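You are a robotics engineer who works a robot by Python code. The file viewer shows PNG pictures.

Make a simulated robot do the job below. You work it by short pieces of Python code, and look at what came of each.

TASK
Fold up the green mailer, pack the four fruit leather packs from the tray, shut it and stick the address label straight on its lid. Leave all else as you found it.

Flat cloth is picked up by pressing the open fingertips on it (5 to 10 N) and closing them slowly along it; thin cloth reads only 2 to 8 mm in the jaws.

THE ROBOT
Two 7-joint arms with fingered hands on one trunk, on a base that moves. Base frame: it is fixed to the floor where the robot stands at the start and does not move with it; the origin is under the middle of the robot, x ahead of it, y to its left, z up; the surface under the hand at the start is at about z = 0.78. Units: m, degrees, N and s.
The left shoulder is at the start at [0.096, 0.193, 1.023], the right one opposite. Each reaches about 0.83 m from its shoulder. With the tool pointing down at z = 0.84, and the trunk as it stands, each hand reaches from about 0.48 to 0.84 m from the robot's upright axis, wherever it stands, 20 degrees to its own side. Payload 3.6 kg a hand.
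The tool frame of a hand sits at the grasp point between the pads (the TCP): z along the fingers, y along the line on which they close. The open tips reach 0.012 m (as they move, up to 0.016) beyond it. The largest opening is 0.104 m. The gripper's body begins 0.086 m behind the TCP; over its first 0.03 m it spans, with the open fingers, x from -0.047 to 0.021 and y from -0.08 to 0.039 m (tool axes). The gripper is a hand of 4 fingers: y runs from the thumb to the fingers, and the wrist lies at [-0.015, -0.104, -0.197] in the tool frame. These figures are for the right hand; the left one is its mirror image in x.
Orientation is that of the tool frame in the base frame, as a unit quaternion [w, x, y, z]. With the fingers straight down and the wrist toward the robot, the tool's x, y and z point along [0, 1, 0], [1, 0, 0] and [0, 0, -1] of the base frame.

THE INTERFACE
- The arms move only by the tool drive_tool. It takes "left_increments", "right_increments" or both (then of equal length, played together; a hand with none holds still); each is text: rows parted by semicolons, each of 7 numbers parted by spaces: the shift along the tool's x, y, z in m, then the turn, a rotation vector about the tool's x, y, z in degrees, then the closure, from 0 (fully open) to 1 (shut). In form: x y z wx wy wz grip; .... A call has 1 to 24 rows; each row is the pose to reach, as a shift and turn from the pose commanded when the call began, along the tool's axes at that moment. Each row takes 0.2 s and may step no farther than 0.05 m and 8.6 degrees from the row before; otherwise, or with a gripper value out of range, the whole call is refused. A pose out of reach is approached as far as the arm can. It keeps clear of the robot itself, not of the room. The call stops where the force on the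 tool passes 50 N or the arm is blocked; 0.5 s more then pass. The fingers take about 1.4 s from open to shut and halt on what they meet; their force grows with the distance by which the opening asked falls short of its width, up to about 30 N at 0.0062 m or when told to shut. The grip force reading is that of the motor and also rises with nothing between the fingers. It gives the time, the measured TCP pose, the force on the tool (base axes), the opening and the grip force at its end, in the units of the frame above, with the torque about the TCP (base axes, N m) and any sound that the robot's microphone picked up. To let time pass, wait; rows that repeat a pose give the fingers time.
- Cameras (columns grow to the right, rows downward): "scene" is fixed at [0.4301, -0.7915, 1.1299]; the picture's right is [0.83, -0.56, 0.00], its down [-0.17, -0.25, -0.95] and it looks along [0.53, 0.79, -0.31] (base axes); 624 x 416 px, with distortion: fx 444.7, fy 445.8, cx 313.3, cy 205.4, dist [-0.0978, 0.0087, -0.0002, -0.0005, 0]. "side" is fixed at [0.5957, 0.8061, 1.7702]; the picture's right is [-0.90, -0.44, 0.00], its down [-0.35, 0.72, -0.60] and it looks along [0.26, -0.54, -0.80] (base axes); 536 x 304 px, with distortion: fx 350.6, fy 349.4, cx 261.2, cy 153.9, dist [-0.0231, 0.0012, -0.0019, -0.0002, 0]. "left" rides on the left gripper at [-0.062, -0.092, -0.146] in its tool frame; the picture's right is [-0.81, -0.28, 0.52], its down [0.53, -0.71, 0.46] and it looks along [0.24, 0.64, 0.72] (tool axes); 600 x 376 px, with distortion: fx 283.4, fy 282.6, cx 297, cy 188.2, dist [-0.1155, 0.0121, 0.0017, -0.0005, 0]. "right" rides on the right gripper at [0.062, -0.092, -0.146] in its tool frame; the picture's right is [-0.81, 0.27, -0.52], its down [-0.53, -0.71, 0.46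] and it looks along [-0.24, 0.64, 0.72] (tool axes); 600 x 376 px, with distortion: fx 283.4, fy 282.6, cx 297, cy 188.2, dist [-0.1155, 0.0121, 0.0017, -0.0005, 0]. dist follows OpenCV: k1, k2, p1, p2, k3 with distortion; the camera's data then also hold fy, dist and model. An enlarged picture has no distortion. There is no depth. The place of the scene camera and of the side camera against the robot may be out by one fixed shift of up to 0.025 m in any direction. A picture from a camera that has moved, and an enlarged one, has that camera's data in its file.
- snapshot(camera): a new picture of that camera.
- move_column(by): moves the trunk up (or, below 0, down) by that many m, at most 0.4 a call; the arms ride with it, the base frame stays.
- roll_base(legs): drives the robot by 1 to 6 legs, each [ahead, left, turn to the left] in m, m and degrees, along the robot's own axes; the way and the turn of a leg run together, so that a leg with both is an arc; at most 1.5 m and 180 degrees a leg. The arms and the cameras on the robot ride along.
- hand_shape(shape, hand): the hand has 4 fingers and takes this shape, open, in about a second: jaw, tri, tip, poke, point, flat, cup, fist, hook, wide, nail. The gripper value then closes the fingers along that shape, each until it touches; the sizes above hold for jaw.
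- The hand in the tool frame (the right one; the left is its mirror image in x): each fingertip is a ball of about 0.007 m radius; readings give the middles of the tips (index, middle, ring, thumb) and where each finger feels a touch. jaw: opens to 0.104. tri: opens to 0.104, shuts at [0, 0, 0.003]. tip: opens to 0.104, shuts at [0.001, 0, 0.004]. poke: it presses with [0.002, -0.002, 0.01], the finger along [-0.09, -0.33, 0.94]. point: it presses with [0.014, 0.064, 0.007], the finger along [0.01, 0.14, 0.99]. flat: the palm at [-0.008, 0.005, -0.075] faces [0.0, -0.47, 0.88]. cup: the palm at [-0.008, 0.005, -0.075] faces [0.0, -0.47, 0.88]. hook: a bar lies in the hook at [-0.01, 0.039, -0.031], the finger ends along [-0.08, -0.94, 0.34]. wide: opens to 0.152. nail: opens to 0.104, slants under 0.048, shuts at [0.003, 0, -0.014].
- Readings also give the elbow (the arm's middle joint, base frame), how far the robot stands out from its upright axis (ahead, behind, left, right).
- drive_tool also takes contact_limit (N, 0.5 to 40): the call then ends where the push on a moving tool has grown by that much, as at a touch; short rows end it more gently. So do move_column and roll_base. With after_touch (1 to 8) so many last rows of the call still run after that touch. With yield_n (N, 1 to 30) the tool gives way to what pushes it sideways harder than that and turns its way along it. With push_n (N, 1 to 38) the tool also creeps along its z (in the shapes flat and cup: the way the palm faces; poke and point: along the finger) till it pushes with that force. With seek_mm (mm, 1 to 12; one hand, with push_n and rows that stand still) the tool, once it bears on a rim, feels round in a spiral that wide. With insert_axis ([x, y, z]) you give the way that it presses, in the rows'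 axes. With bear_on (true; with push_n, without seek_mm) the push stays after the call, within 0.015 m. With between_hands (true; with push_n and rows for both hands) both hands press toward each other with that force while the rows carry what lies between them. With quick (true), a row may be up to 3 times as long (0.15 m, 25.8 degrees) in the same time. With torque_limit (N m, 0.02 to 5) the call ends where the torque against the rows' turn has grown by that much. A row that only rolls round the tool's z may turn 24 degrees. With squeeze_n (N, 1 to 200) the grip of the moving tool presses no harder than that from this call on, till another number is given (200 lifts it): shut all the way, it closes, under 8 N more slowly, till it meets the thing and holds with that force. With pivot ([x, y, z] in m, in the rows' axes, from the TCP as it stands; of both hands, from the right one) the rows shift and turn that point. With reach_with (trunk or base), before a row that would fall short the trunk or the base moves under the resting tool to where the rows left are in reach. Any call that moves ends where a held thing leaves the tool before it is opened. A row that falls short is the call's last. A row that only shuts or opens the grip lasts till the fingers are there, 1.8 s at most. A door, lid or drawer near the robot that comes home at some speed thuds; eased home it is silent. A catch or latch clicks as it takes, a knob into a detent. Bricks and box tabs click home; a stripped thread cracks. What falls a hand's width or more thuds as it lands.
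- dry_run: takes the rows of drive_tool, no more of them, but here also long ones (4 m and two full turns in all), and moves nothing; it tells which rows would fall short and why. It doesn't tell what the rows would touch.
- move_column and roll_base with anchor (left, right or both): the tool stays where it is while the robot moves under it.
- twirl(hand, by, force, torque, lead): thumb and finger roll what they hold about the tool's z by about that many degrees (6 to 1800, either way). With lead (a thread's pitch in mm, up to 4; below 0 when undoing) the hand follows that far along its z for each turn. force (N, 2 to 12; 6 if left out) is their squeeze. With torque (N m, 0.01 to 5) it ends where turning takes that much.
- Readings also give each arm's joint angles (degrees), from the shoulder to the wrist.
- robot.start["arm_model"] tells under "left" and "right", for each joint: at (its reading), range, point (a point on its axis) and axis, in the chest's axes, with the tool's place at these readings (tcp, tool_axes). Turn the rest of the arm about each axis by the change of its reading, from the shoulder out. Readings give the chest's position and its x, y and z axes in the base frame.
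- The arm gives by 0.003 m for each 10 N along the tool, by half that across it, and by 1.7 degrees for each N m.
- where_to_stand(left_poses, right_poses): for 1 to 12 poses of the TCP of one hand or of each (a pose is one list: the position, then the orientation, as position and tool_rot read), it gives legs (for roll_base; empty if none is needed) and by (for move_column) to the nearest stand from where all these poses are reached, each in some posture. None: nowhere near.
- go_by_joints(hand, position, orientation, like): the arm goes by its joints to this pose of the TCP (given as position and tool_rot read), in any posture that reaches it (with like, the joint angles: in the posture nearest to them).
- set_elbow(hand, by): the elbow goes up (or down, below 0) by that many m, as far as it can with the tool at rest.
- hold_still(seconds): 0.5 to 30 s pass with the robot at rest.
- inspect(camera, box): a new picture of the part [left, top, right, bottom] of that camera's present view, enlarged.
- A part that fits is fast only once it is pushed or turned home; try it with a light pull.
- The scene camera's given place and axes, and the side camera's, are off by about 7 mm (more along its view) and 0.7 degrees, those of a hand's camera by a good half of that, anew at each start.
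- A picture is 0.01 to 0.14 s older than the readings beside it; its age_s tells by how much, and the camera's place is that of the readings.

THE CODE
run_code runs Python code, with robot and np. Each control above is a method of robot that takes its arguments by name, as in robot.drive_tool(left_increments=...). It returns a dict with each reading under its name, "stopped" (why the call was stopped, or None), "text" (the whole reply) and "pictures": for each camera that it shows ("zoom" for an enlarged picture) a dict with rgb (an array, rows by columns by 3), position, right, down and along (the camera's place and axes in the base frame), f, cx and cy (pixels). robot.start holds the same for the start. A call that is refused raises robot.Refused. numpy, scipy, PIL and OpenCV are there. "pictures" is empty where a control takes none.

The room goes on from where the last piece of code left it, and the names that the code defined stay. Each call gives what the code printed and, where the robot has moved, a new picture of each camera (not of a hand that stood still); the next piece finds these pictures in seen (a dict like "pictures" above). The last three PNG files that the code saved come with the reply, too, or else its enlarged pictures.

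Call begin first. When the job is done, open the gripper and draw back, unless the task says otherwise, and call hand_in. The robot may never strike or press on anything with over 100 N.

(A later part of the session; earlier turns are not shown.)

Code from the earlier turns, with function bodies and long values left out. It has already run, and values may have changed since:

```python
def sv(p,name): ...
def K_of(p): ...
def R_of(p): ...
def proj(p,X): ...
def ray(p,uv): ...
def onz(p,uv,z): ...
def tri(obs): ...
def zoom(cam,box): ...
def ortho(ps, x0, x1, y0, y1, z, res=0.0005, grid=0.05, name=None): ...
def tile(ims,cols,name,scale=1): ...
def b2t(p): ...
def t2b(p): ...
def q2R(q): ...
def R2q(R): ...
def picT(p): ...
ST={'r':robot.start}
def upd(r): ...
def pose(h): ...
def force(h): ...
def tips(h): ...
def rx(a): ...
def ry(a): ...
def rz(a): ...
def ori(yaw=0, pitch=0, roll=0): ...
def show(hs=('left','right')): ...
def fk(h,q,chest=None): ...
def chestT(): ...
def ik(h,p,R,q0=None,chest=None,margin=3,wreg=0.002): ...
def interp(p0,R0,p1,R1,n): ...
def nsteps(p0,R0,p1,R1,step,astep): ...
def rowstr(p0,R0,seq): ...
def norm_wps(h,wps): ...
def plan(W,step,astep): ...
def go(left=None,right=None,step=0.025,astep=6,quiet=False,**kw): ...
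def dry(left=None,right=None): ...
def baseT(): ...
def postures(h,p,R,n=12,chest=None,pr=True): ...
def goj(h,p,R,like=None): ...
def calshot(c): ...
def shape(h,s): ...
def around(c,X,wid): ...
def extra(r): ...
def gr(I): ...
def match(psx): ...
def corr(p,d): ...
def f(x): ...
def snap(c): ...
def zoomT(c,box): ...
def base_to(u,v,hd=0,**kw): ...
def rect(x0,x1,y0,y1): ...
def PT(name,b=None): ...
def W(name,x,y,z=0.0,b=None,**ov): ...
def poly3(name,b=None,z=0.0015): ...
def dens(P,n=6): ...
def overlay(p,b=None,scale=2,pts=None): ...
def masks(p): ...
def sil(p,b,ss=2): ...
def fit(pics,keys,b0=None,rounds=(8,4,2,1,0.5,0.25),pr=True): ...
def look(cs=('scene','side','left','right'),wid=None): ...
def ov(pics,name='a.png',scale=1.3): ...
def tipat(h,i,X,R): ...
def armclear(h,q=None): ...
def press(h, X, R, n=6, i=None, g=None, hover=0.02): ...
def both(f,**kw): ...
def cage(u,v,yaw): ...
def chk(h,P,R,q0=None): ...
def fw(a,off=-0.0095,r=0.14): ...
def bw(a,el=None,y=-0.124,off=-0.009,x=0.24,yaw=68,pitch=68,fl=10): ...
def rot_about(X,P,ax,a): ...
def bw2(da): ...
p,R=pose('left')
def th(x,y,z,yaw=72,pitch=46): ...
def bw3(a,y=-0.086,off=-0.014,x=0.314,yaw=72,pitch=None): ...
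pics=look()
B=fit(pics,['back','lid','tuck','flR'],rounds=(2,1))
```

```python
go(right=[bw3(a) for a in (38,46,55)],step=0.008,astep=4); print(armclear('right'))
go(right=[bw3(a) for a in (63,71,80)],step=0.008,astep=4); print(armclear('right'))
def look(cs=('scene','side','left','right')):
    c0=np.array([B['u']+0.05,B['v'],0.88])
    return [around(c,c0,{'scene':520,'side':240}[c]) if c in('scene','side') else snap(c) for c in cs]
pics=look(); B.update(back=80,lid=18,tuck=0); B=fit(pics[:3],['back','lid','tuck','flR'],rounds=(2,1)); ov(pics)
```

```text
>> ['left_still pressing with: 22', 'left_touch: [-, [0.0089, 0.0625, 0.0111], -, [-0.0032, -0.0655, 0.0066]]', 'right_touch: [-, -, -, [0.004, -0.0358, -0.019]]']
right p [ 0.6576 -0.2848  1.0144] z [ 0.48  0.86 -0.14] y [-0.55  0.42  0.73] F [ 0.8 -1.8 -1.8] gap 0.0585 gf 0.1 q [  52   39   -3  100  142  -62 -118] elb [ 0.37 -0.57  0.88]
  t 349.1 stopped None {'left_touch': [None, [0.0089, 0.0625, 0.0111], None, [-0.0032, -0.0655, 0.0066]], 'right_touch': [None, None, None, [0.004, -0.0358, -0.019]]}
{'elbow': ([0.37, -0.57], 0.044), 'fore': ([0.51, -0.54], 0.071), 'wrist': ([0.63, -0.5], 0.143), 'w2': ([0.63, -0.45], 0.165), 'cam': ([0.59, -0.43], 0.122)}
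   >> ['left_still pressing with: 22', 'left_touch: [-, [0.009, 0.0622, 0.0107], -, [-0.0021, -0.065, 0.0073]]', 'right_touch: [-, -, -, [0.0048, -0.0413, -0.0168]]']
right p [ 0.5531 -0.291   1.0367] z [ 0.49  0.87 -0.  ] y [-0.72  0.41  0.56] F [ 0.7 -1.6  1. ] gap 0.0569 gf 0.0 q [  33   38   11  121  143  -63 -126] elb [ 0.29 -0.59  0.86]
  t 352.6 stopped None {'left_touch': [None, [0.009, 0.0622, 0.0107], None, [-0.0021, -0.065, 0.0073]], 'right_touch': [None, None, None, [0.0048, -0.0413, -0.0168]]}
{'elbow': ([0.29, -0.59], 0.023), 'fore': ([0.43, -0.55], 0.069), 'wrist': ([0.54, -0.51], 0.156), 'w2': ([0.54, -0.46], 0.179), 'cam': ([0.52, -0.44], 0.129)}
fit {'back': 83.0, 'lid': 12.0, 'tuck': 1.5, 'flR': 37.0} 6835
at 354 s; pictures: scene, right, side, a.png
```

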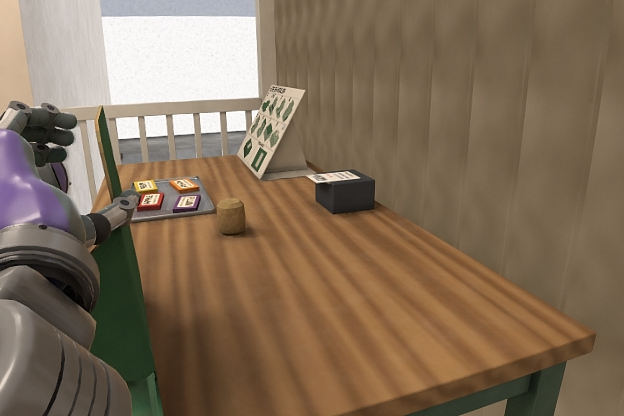

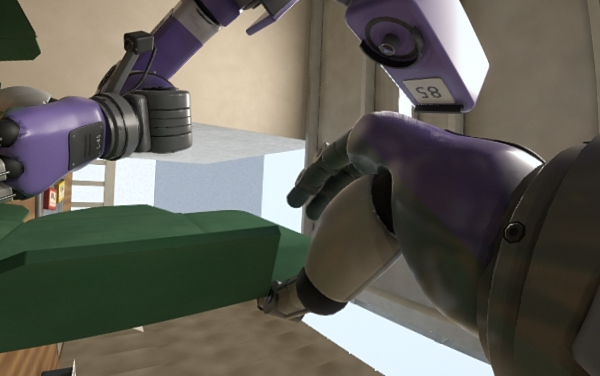

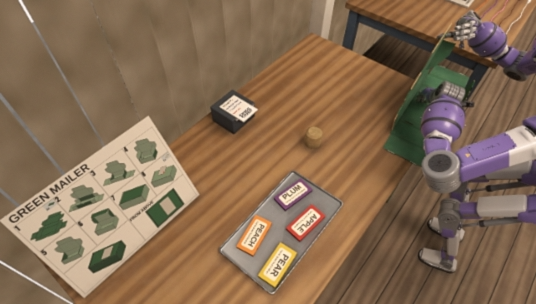

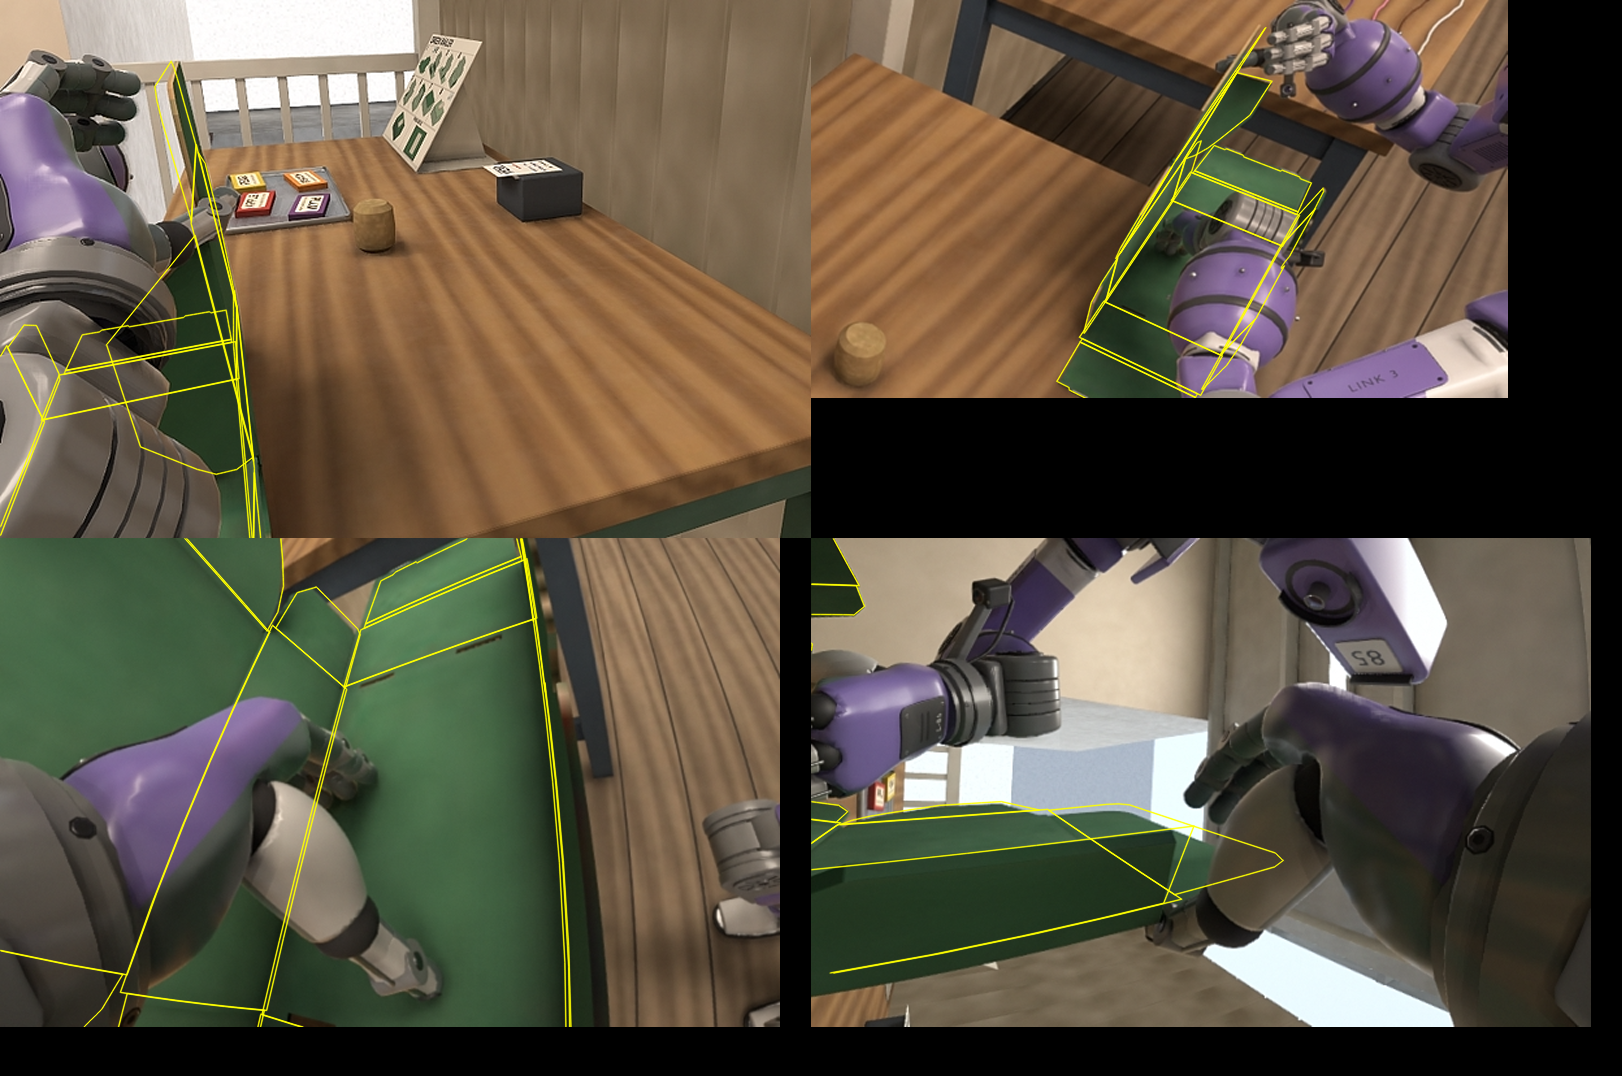

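```python
def bw4(a,el,y=-0.086,off=-0.014,x=0.314):
    X=W('lid',x,y,off,back=a,lid=el)
    roll=np.interp(a+el,[10,30,90],[0,14,60]); R=rz(B['yaw'])@ry(-roll)@ori(72,60)
    return (X-R@np.array([0,-0.036,0.003]),R)
go(right=[bw4(72,10),bw4(62,5),bw4(52,0),bw4(47,-2,y=-0.095)],step=0.012,astep=4)
pics=look(); B.update(back=53,lid=0,tuck=0); B=fit(pics[:3],['back','lid','tuck','flR'],rounds=(2,1)); ov(pics)
```

```text
>> ['left_still pressing with: 22', 'left_touch: [-, [0.0091, 0.0622, 0.0108], -, [-0.0028, -0.0651, 0.0075]]']
right p [ 0.7335 -0.2883  0.9709] z [ 0.41  0.85 -0.33] y [-0.26  0.46  0.85] F [-0.2 -0.  -0.1] gap 0.0583 gf 0.1 q [  65   39  -14   79  141  -63 -106] elb [ 0.42 -0.56  0.9 ]
  t 359.6 stopped None {'left_touch': [None, [0.0091, 0.0622, 0.0108], None, [-0.0028, -0.0651, 0.0075]]}
fit {'back': 50.0, 'lid': 3.0, 'tuck': -6.0, 'flR': 50.5} 4834
at 361 s; pictures: scene, right, side, a.png
```

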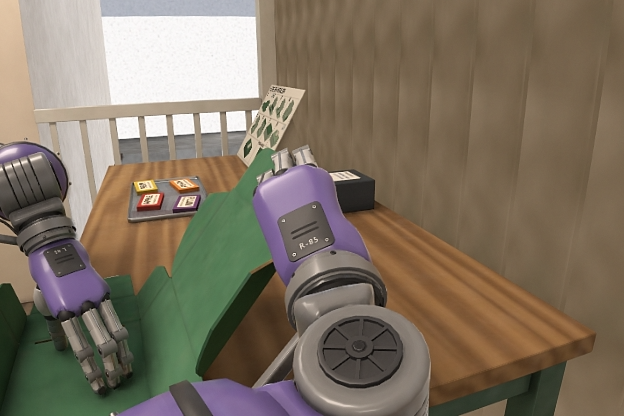

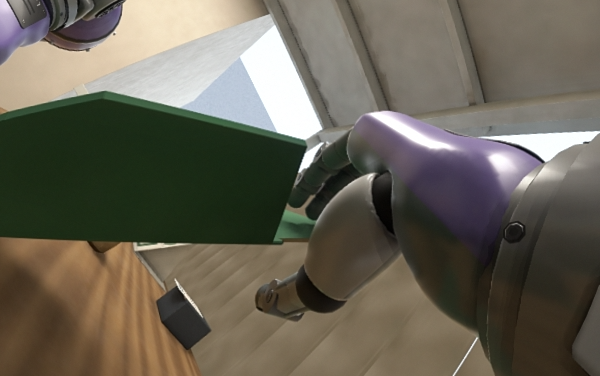

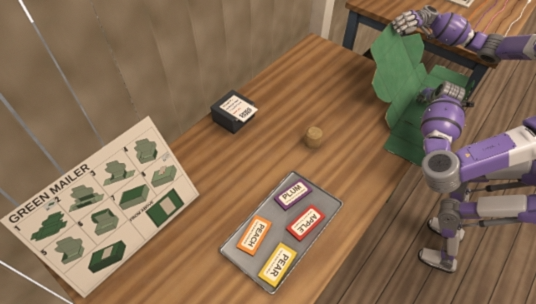

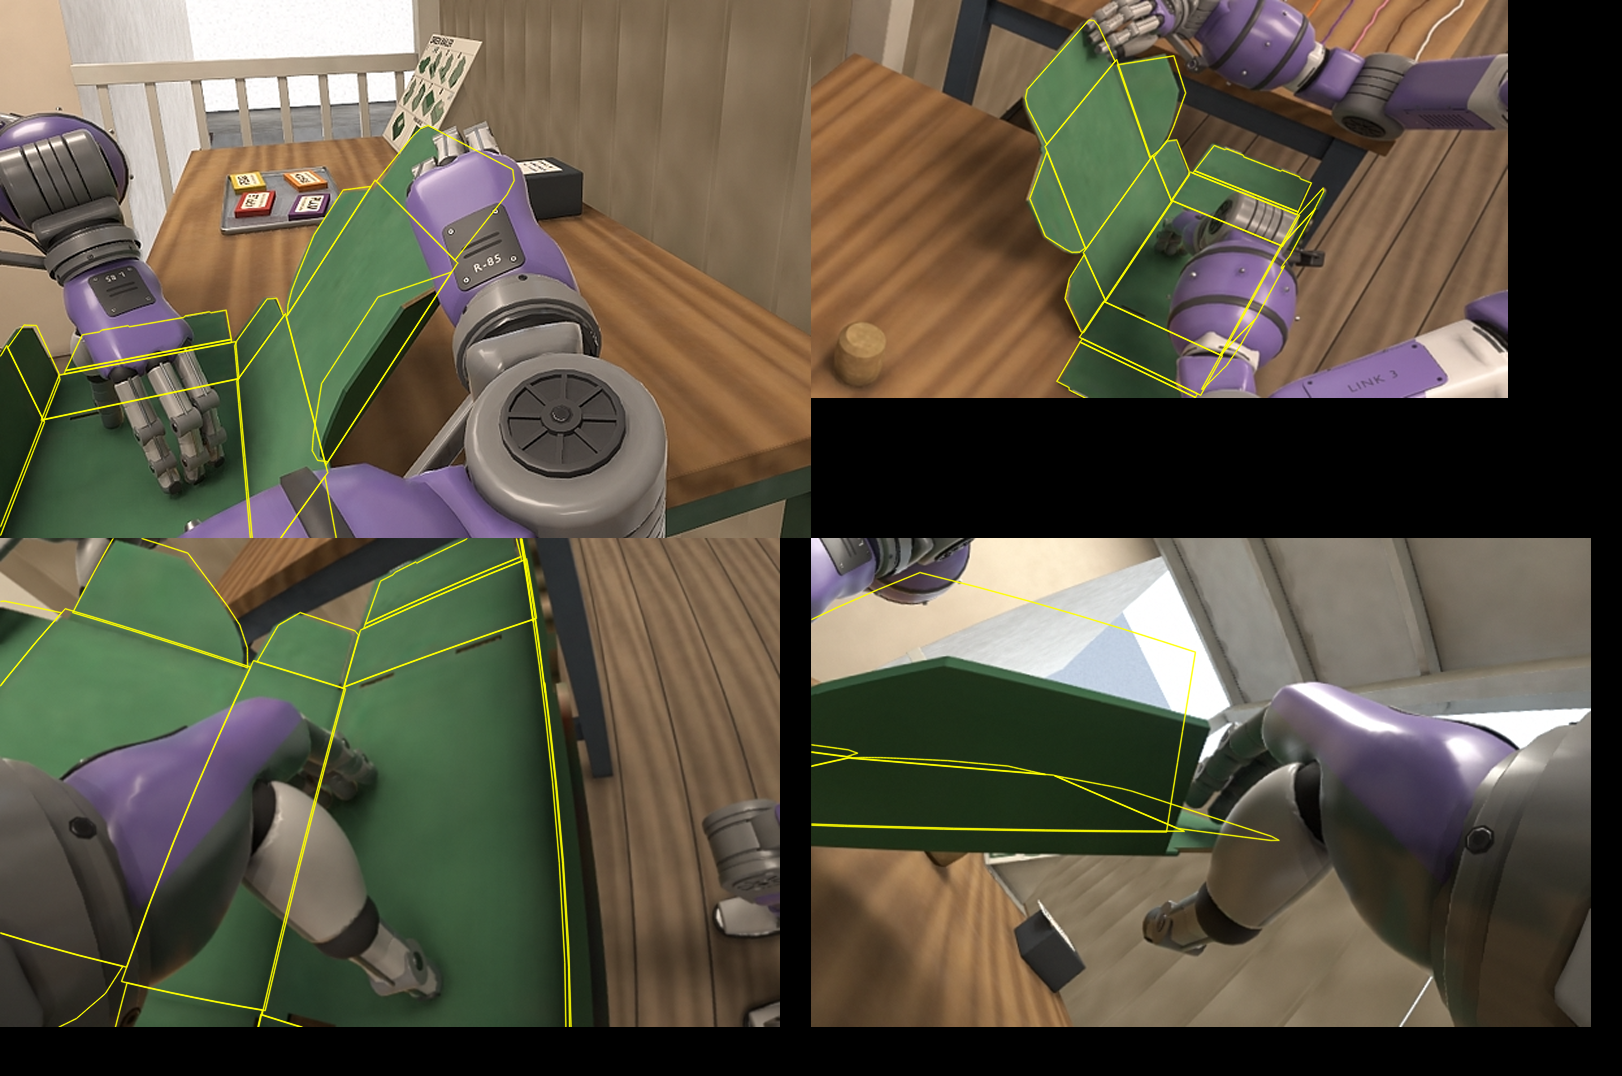

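```python
B.update(flR=33,lid=1,tuck=0)
p,R=pose('right'); go(right=(p+[0.0,-0.09,0.0],R),step=0.015)
p,R=pose('left'); go(left=(p+[0,0,0.015],R),quiet=True); 
go(left=[([0.485,-0.18,0.90],None),([0.47,-0.02,0.92],ori(-65,2))],right=([0.70,-0.42,0.99],ori(70,50)),quiet=True)
shape('right','point')
base_to(0.01,-0.215,0,anchor='both')
r=upd(robot.set_elbow(hand='right',by=0.07)); show()
def bw5(a,el=None,y=-0.078,off=-0.010,x=0.335):
    el=np.clip((a-50)/30,0,1)*17 if el is None else el
    X=W('lid',x,y,off,back=a,lid=el); R=rz(B['yaw'])@ori(78,52)
    return (tipat('right',0,X,R),R)
q=None
for a in (45,70,90,118): q=chk('right',*bw5(a),q)
chk('left',W('base',-0.01,0.215,0.0135),ori(-72,1.5))
pics=look(); B=fit(pics,['u','v','yaw','back','lid','tuck','flR','front'],rounds=(2,0.7)); ov(pics)
```

```text
>> ['left_still pressing with: 22', 'left_touch: [-, [0.0089, 0.0628, 0.0106], -, [-0.0034, -0.066, 0.0065]]']
right p [ 0.7353 -0.3784  0.9723] z [ 0.41  0.85 -0.33] y [-0.26  0.46  0.85] F [ 0.8 -0.8  0.2] gap 0.0583 gf 0.0 q [  64   42   -6   69  142  -77 -106] elb [ 0.41 -0.58  0.91]
  t 364.1 stopped None {'left_touch': [None, [0.0089, 0.0628, 0.0106], None, [-0.0034, -0.066, 0.0065]]}
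base [ 0.0109 -0.2055 -0.1   ] None []
left p [ 0.4706 -0.0204  0.9207] z [ 0.02 -0.03 -1.  ] y [ 0.42 -0.91  0.03] F [-0.1  0.1  0.9] gap 0.1014 gf 0.1 q [ 95  69 -54 119  98 -66 -20] elb [0.22 0.27 1.05]
right p [ 0.7004 -0.42    0.9902] z [ 0.26  0.72 -0.65] y [0.22 0.61 0.76] F [-0.9  0.4  0. ] gap 0.096 gf 0.1 q [111  36 -70  29 161 -79 -91] elb [ 0.36 -0.56  1.05]
  t 374.1 stopped None {}
right [ 0.765 -0.325  0.906] [ 107   17  -67   11  158  -77 -103] 0.0371 11.8 {'elbow': ([0.39, -0.46], 0.194), 'fore': ([0.53, -0.51], 0.141), 'wrist': ([0.67, -0.53], 0.129)}
right [ 0.64  -0.332  0.98 ] [103  42 -66  57 161 -69 -89] 0.0 0.0 {'elbow': ([0.33, -0.58], 0.191), 'fore': ([0.49, -0.58], 0.169), 'wrist': ([0.62, -0.55], 0.185)}
right [ 0.534 -0.338  0.983] [ 88  61 -56  93 161 -56 -86] 0.0 0.0 {'elbow': ([0.24, -0.66], 0.181), 'fore': ([0.39, -0.62], 0.166), 'wrist': ([0.52, -0.56], 0.188)}
right [ 0.421 -0.345  0.933] [ 45  72 -25 115 161 -50 -94] 0.0 0.0 {'elbow': ([0.14, -0.69], 0.167), 'fore': ([0.29, -0.64], 0.132), 'wrist': ([0.4, -0.56], 0.139)}
left [ 0.464 -0.008  0.794] [ 81  68 -61 112  96 -54 -39] 0.0 0.0 {'elbow': ([0.21, 0.27], 0.182), 'fore': ([0.34, 0.19], 0.148), 'wrist': ([0.44, 0.1], 0.154)}
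fit {'u': 0.486, 'v': -0.2228, 'yaw': 3.7, 'back': 50.0, 'lid': 1, 'tuck': 2.1, 'flR': 43.2, 'front': 80.2} 2809
at 374 s; pictures: scene, right, left, side, a.png
```

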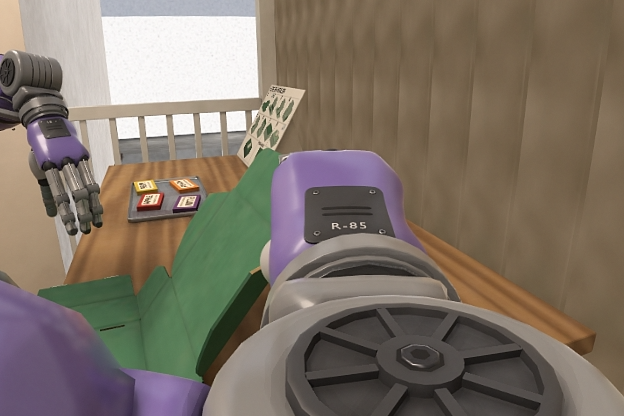

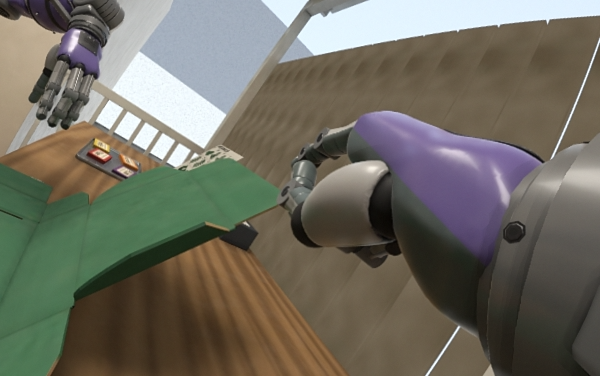

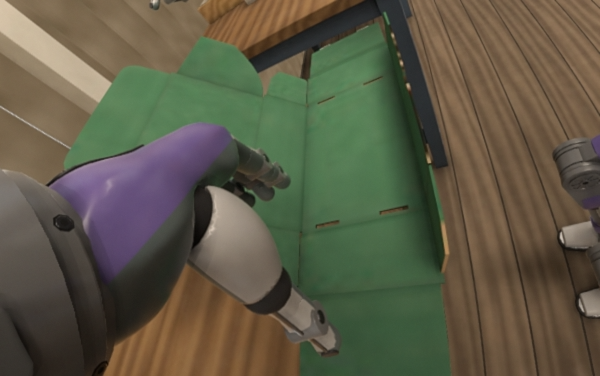

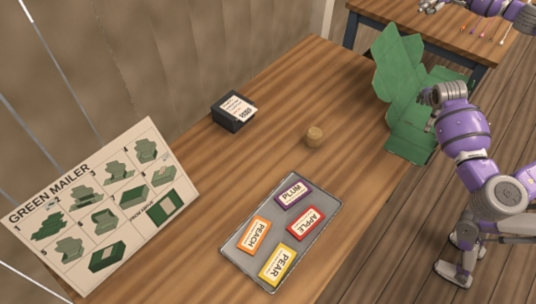

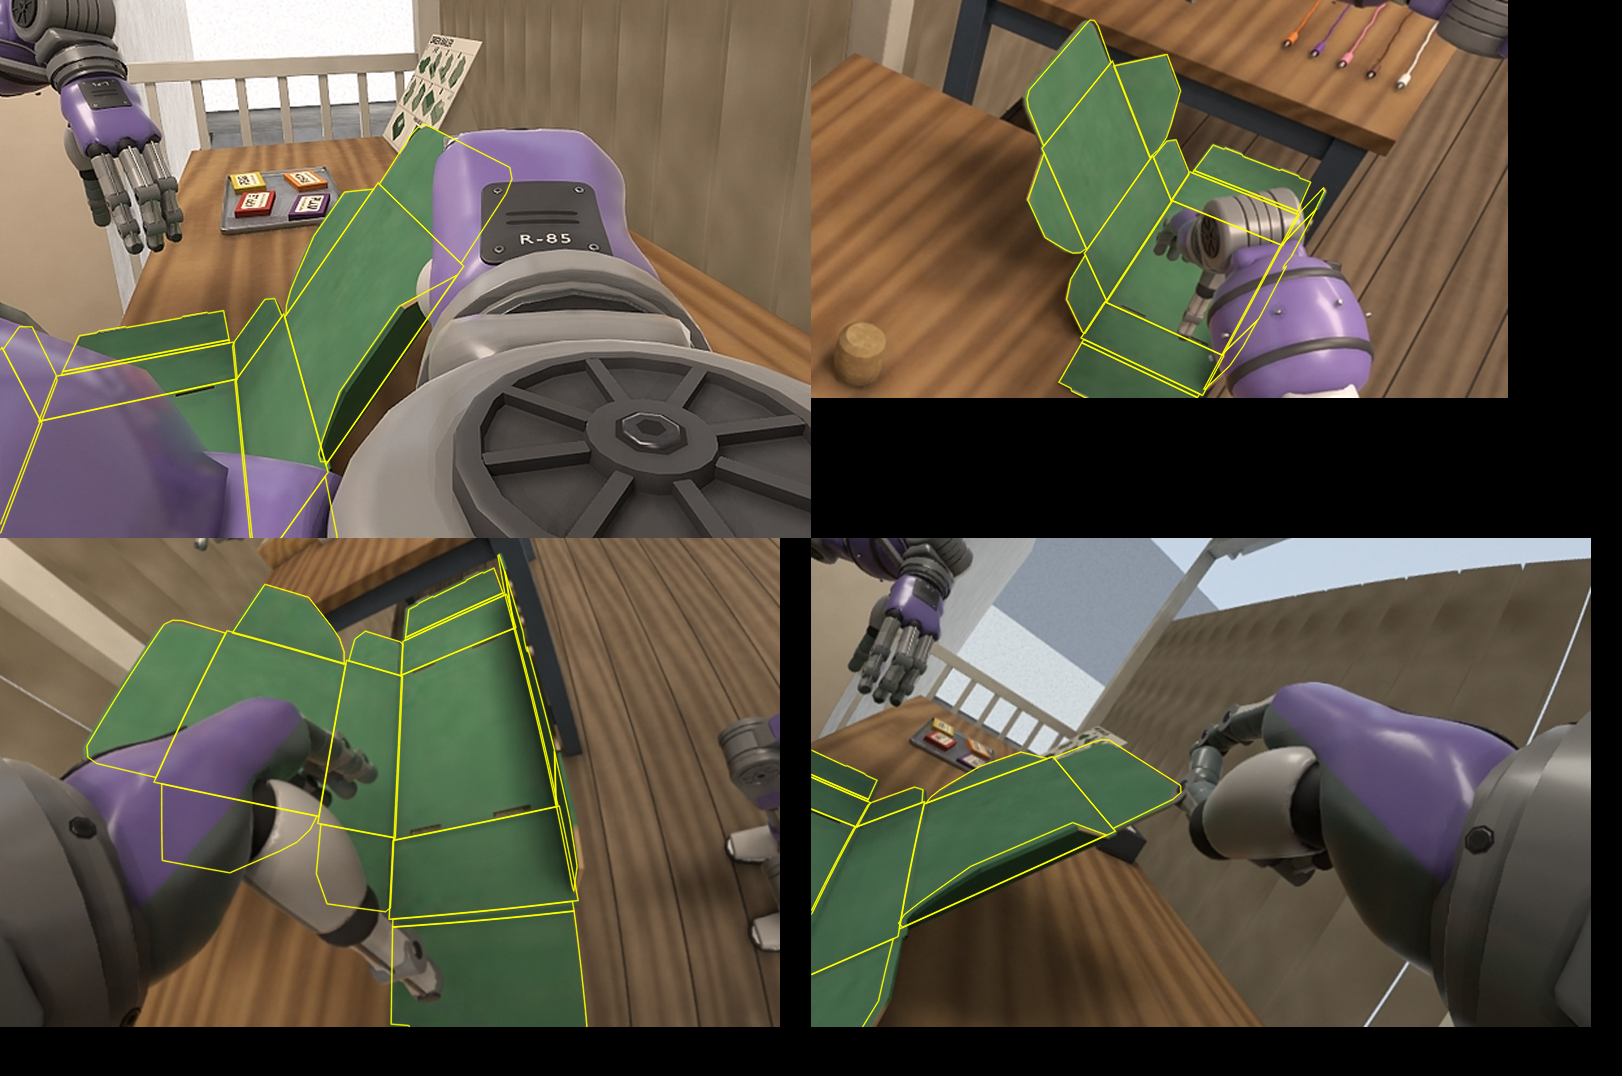

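```python
go(right=([0.69,-0.42,0.99],ori(62,50)),quiet=True)
base_to(0.06,-0.215,0,anchor='both')
def bw5(a,el=None,y=-0.078,off=-0.010,x=0.335):
    el=np.clip((a-50)/30,0,1)*17 if el is None else el
    X=W('lid',x,y,off,back=a,lid=el); R=rz(B['yaw'])@ori(np.interp(a,[50,110],[66,80]),54)
    return (tipat('right',0,X,R),R)
go(left=(W('base',-0.01,0.215,0.09),ori(-72,1.5)),quiet=True)
press('left',W('base',-0.01,0.215,0.0135),ori(-72,1.5),n=22)
go(right=[bw5(46,y=-0.17),bw5(46,y=-0.12),bw5(46)],step=0.015); print(tips('right'))
go(right=[bw5(a) for a in (52,60,68,76)],step=0.01)
pics=look(); B.update(back=76,lid=15); B=fit(pics,['back','lid','tuck'],rounds=(2,1)); ov(pics)
```

```text
base [ 0.0565 -0.2123  0.1   ] None []
   >> ['left_touch: [-, -, -, [0.0003, -0.06, 0.009]]']
   STOPPED stopped in row 9 (left hand): the force on the tool changed by as much as was asked; the commanded pose now lies on the row's line, as far along as the tool got
   >> ['left_still pressing with: 22', 'left_touch: [-, [0.0094, 0.06, 0.0113], -, [-0.0012, -0.0633, 0.0058]]']
left p [ 0.463  -0.0099  0.7907] z [ 0.01 -0.04 -1.  ] y [ 0.31 -0.95  0.04] F [-4.2  2.8 23.4] gap 0.0952 gf 0.0 q [ 74  76 -59 122  96 -48 -39] elb [0.22 0.28 1.03]
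  t 382.6 stopped None {'left_touch': [None, [0.0094, 0.06, 0.0113], None, [-0.0012, -0.0633, 0.0058]]}
   >> ['left_still pressing with: 22', 'left_touch: [-, [0.0088, 0.0637, 0.0111], -, [-0.0023, -0.0633, 0.0076]]', 'right hand out of reach, approached as far as the arm can: row 8 (row 8: the arm is stretched; short by 0.014 m and 1.0 degrees)']
   SHORT
right p [ 0.7483 -0.4153  0.918 ] z [ 0.29  0.75 -0.59] y [0.22 0.55 0.81] F [ 0.7  0.3 -0.7] gap 0.0002 gf 0.1 q [ 102   25  -36   12  134  -86 -100] elb [ 0.42 -0.52  1.02]
  t 385.5 stopped short {'left_touch': [None, [0.0088, 0.0637, 0.0111], None, [-0.0023, -0.0633, 0.0076]]}
[[ 0.7494 -0.3757  0.9688]
 [ 0.7387 -0.4658  0.9455]
 [ 0.751  -0.4765  0.9484]
 [ 0.7308 -0.4112  0.9586]]
   >> ['left_still pressing with: 22', 'left_touch: [-, [0.0093, 0.0632, 0.0114], -, [-0.0031, -0.0671, 0.0076]]']
   >> ['left_still pressing with: 22', 'left_touch: [-, [0.0094, 0.0616, 0.0105], -, [-0.0032, -0.0671, 0.007]]', 'right_touch: [[0.0211, 0.0561, -0.0256], -, -, -]']
right p [ 0.6016 -0.3337  0.9824] z [ 0.2   0.78 -0.59] y [0.15 0.57 0.81] F [ 0.4 -0.1  0.3] gap 0.0001 gf 0.0 q [ 73  52 -34  94 143 -52 -73] elb [ 0.29 -0.64  0.96]
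  t 391.6 stopped None {'left_touch': [None, [0.0094, 0.0616, 0.0105], None, [-0.0032, -0.0671, 0.007]], 'right_touch': [[0.0211, 0.0561, -0.0256], None, None, None]}
fit {'back': 79.0, 'lid': 12.0, 'tuck': 2.1} 7298
at 392 s; pictures: scene, right, left, side, a.png
```

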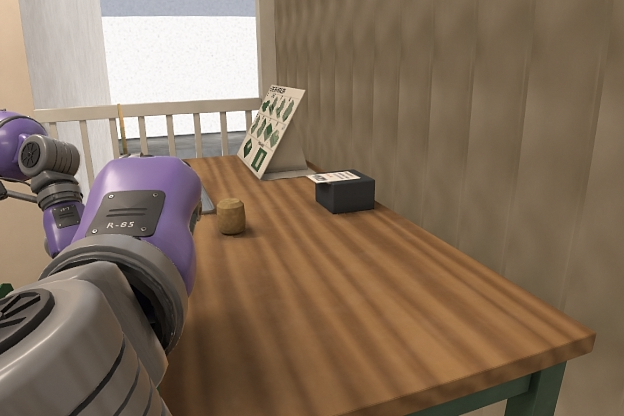

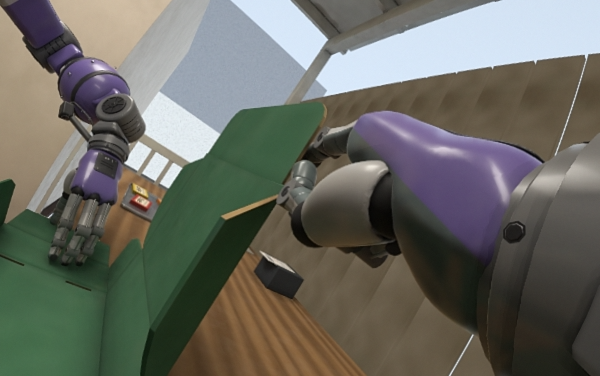

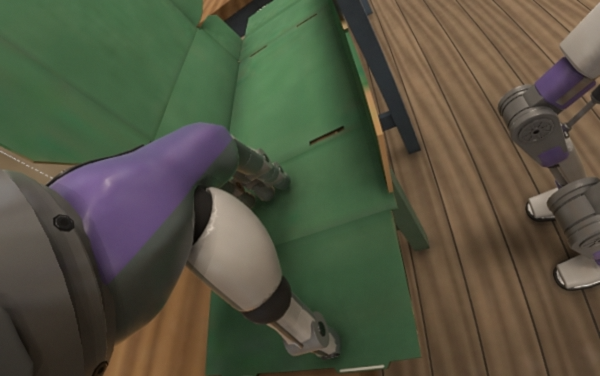

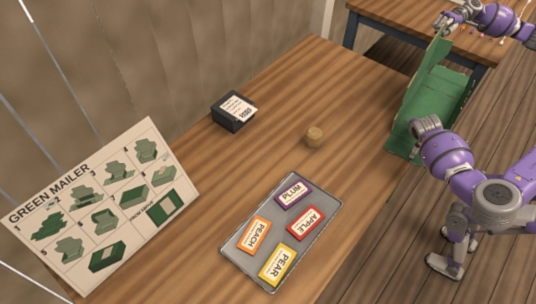

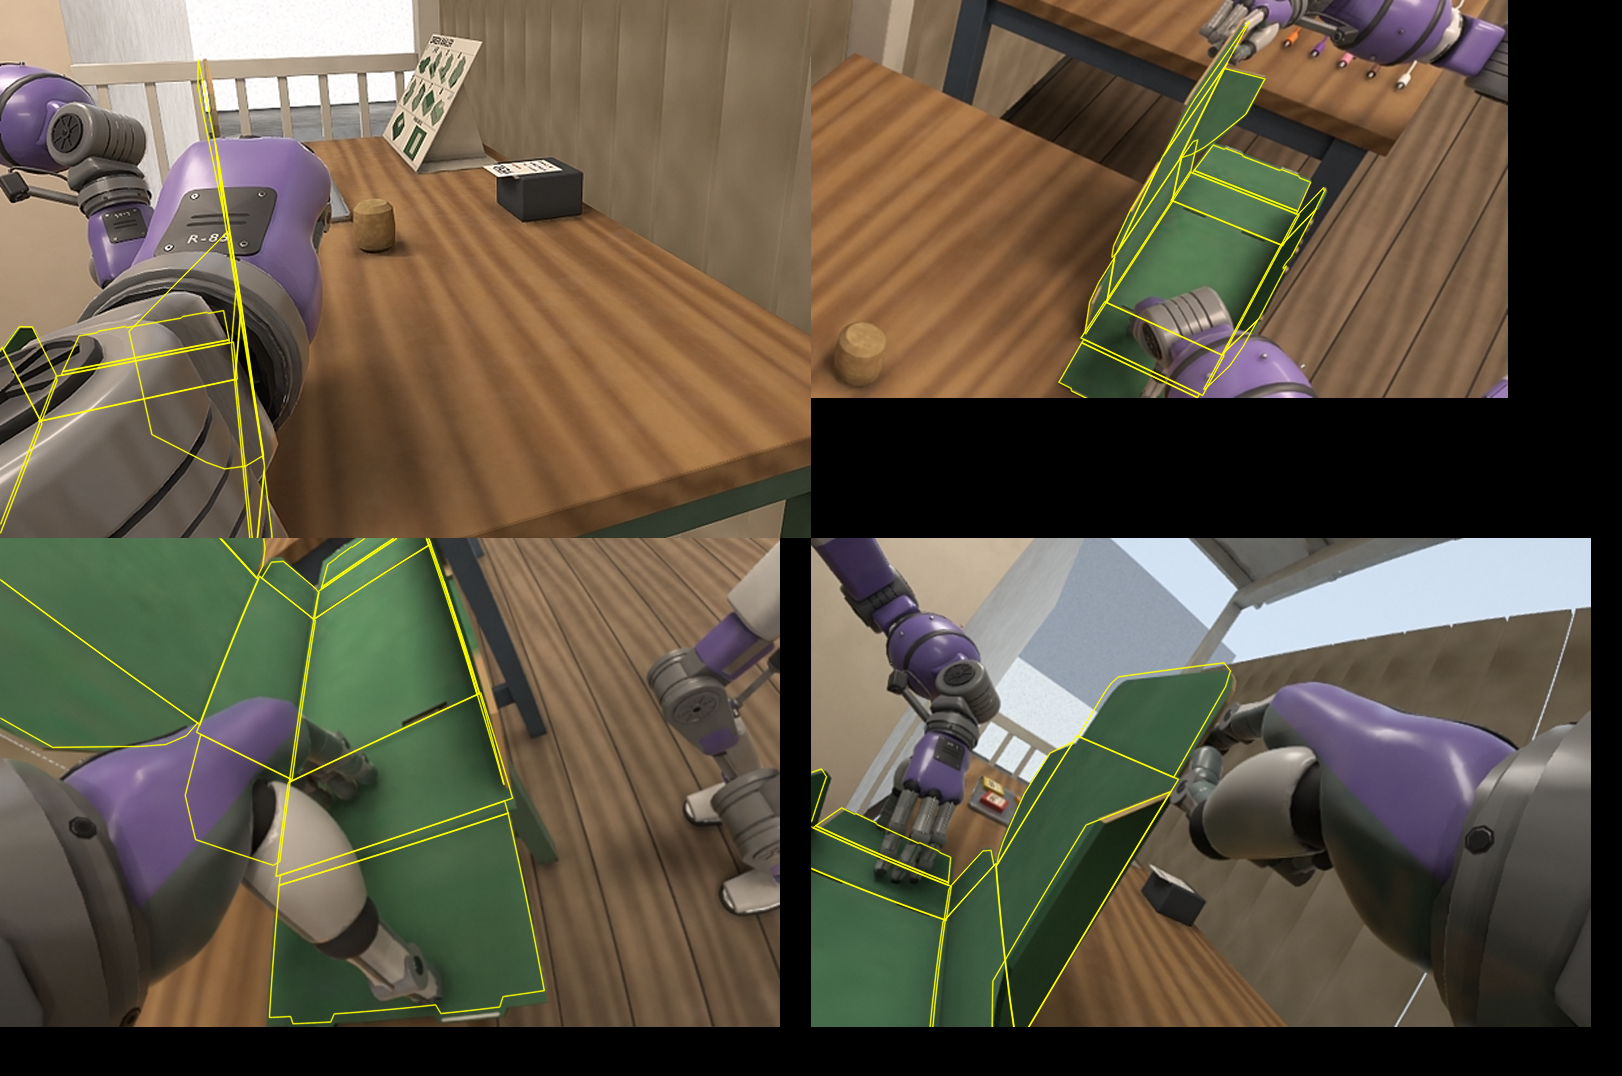

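```python
go(right=[bw5(a,y=-0.076) for a in (84,92,100,105)],step=0.01); print(armclear('right'))
pics=look(); B.update(back=105,lid=15); B=fit(pics,['back','lid','tuck'],rounds=(2,1)); ov(pics)
```

```text
>> ['left_still pressing with: 22', 'left_touch: [-, [0.0089, 0.0618, 0.011], -, [-0.0027, -0.0669, 0.0079]]', 'right_touch: [[0.0192, 0.0594, 0.0007], -, -, -]']
right p [ 0.4704 -0.3388  0.9634] z [ 0.1   0.8  -0.59] y [0.07 0.58 0.81] F [0.6 0.5 0.3] gap 0.0959 gf 0.0 q [ 42  59 -10 116 144 -56 -75] elb [ 0.2  -0.67  0.94]
  t 398.0 stopped None {'left_touch': [None, [0.0089, 0.0618, 0.011], None, [-0.0027, -0.0669, 0.0079]], 'right_touch': [[0.0192, 0.0594, 0.0007], None, None, None]}
{'elbow': ([0.2, -0.67], 0.107), 'fore': ([0.34, -0.62], 0.114), 'wrist': ([0.46, -0.56], 0.16), 'w2': ([0.47, -0.51], 0.166), 'cam': ([0.39, -0.5], 0.17)}
fit {'back': 105, 'lid': 18.0, 'tuck': -8.4} 7468
at 399 s; pictures: scene, right, side, a.png
```

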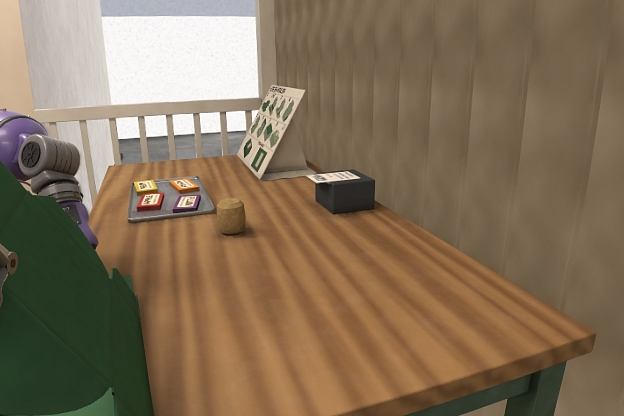

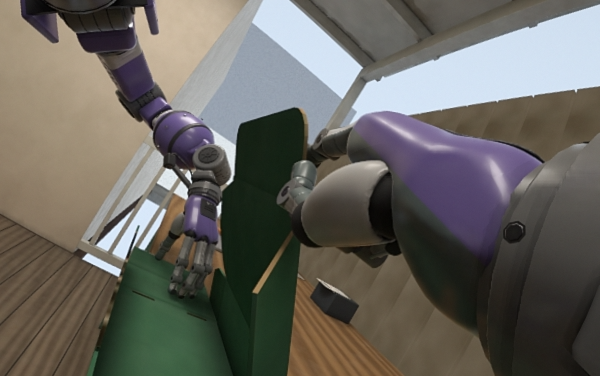

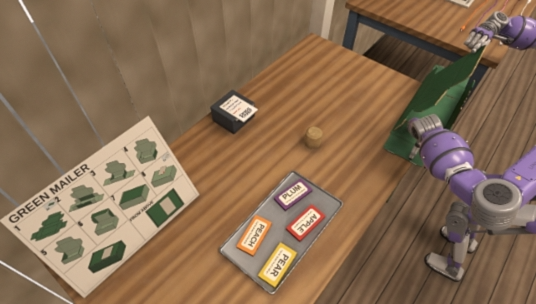

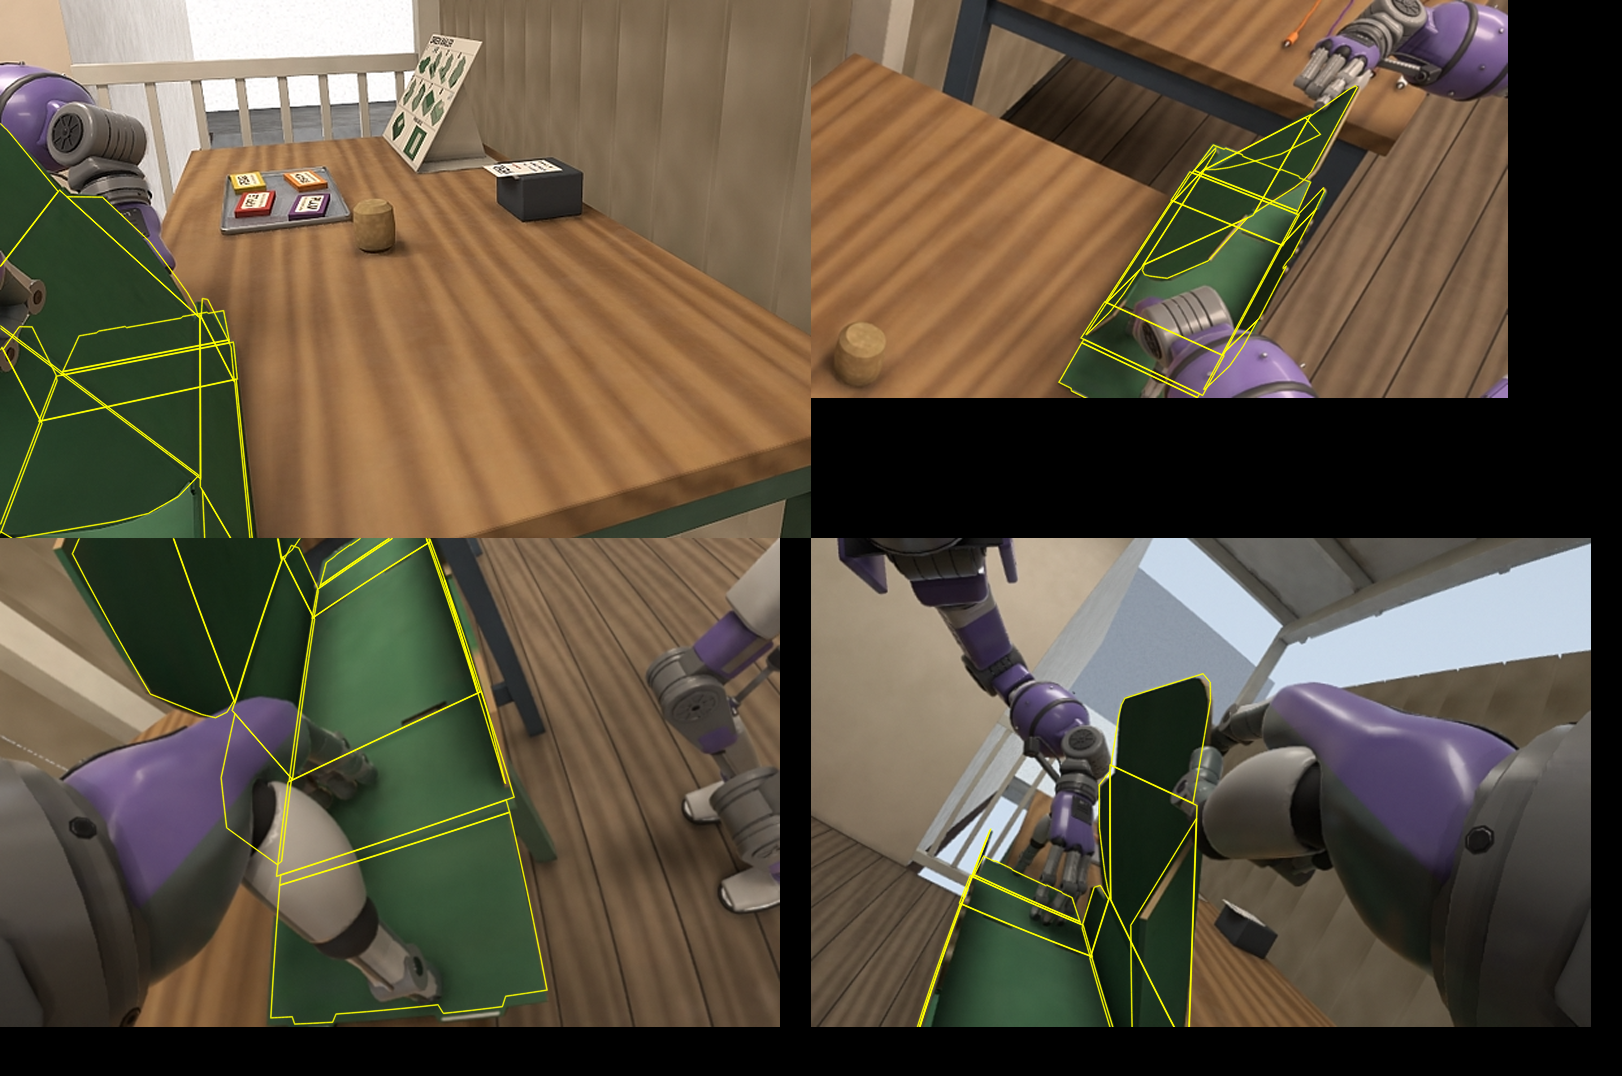

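```python
go(right=[bw5(a,y=-0.076) for a in (111,117)],step=0.008)
pics=look(); B.update(back=117,lid=16,tuck=0); B=fit(pics,['back','lid'],rounds=(2,1)); ov(pics,'b.png')
go(right=[bw5(a,el=e,y=-0.076) for a,e in ((108,12),(98,7),(88,2),(80,0))],step=0.015)
go(right=[bw5(79,el=0,y=-0.14),bw5(79,el=0,y=-0.21)],step=0.02)
pics=look(); B.update(back=86,lid=0); B=fit(pics,['back','lid','tuck','u','v','yaw','flR','front'],rounds=(2,0.7)); ov(pics)
```

```text
>> ['left_still pressing with: 22', 'left_touch: [-, [0.0098, 0.062, 0.0105], -, [-0.0033, -0.0668, 0.0066]]', 'right_touch: [[0.0182, 0.0582, 0.0021], -, -, -]']
right p [ 0.4275 -0.3422  0.9356] z [ 0.09  0.81 -0.59] y [0.06 0.58 0.81] F [ 0.3 -0.7  1.2] gap 0.0959 gf 0.0 q [ 26  57   0 122 142 -58 -78] elb [ 0.15 -0.67  0.93]
  t 402.8 stopped None {'left_touch': [None, [0.0098, 0.062, 0.0105], None, [-0.0033, -0.0668, 0.0066]], 'right_touch': [[0.0182, 0.0582, 0.0021], None, None, None]}
fit {'back': 118.5, 'lid': 14.5} 6207
   >> ['left_still pressing with: 22', 'left_touch: [-, [0.0084, 0.0619, 0.0118], -, [-0.0028, -0.0663, 0.0079]]']
right p [ 0.6294 -0.3284  0.9804] z [ 0.17  0.79 -0.59] y [0.14 0.57 0.81] F [ 0.3  0.2 -0.7] gap 0.0 gf 0.0 q [ 74  40 -24  85 130 -63 -68] elb [ 0.32 -0.6   0.93]
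  t 408.6 stopped None {'left_touch': [None, [0.0084, 0.0619, 0.0118], None, [-0.0028, -0.0663, 0.0079]]}
   >> ['left_still pressing with: 22', 'left_touch: [-, [0.0091, 0.0619, 0.0104], -, [-0.0024, -0.0661, 0.007]]']
right p [ 0.6409 -0.4635  0.9807] z [ 0.2   0.79 -0.58] y [0.14 0.56 0.81] F [ 0.8 -0.1  0.6] gap 0.0 gf 0.0 q [ 79  46 -20  62 137 -83 -77] elb [ 0.32 -0.62  0.96]
  t 410.8 stopped None {'left_touch': [None, [0.0091, 0.0619, 0.0104], None, [-0.0024, -0.0661, 0.007]]}
fit {'back': 95.0, 'lid': 0, 'tuck': 2.0, 'u': 0.488, 'v': -0.2208, 'yaw': 4.1, 'flR': 40.2, 'front': 80.2} 4631
at 412 s; pictures: scene, right, side, b.png, a.png
```

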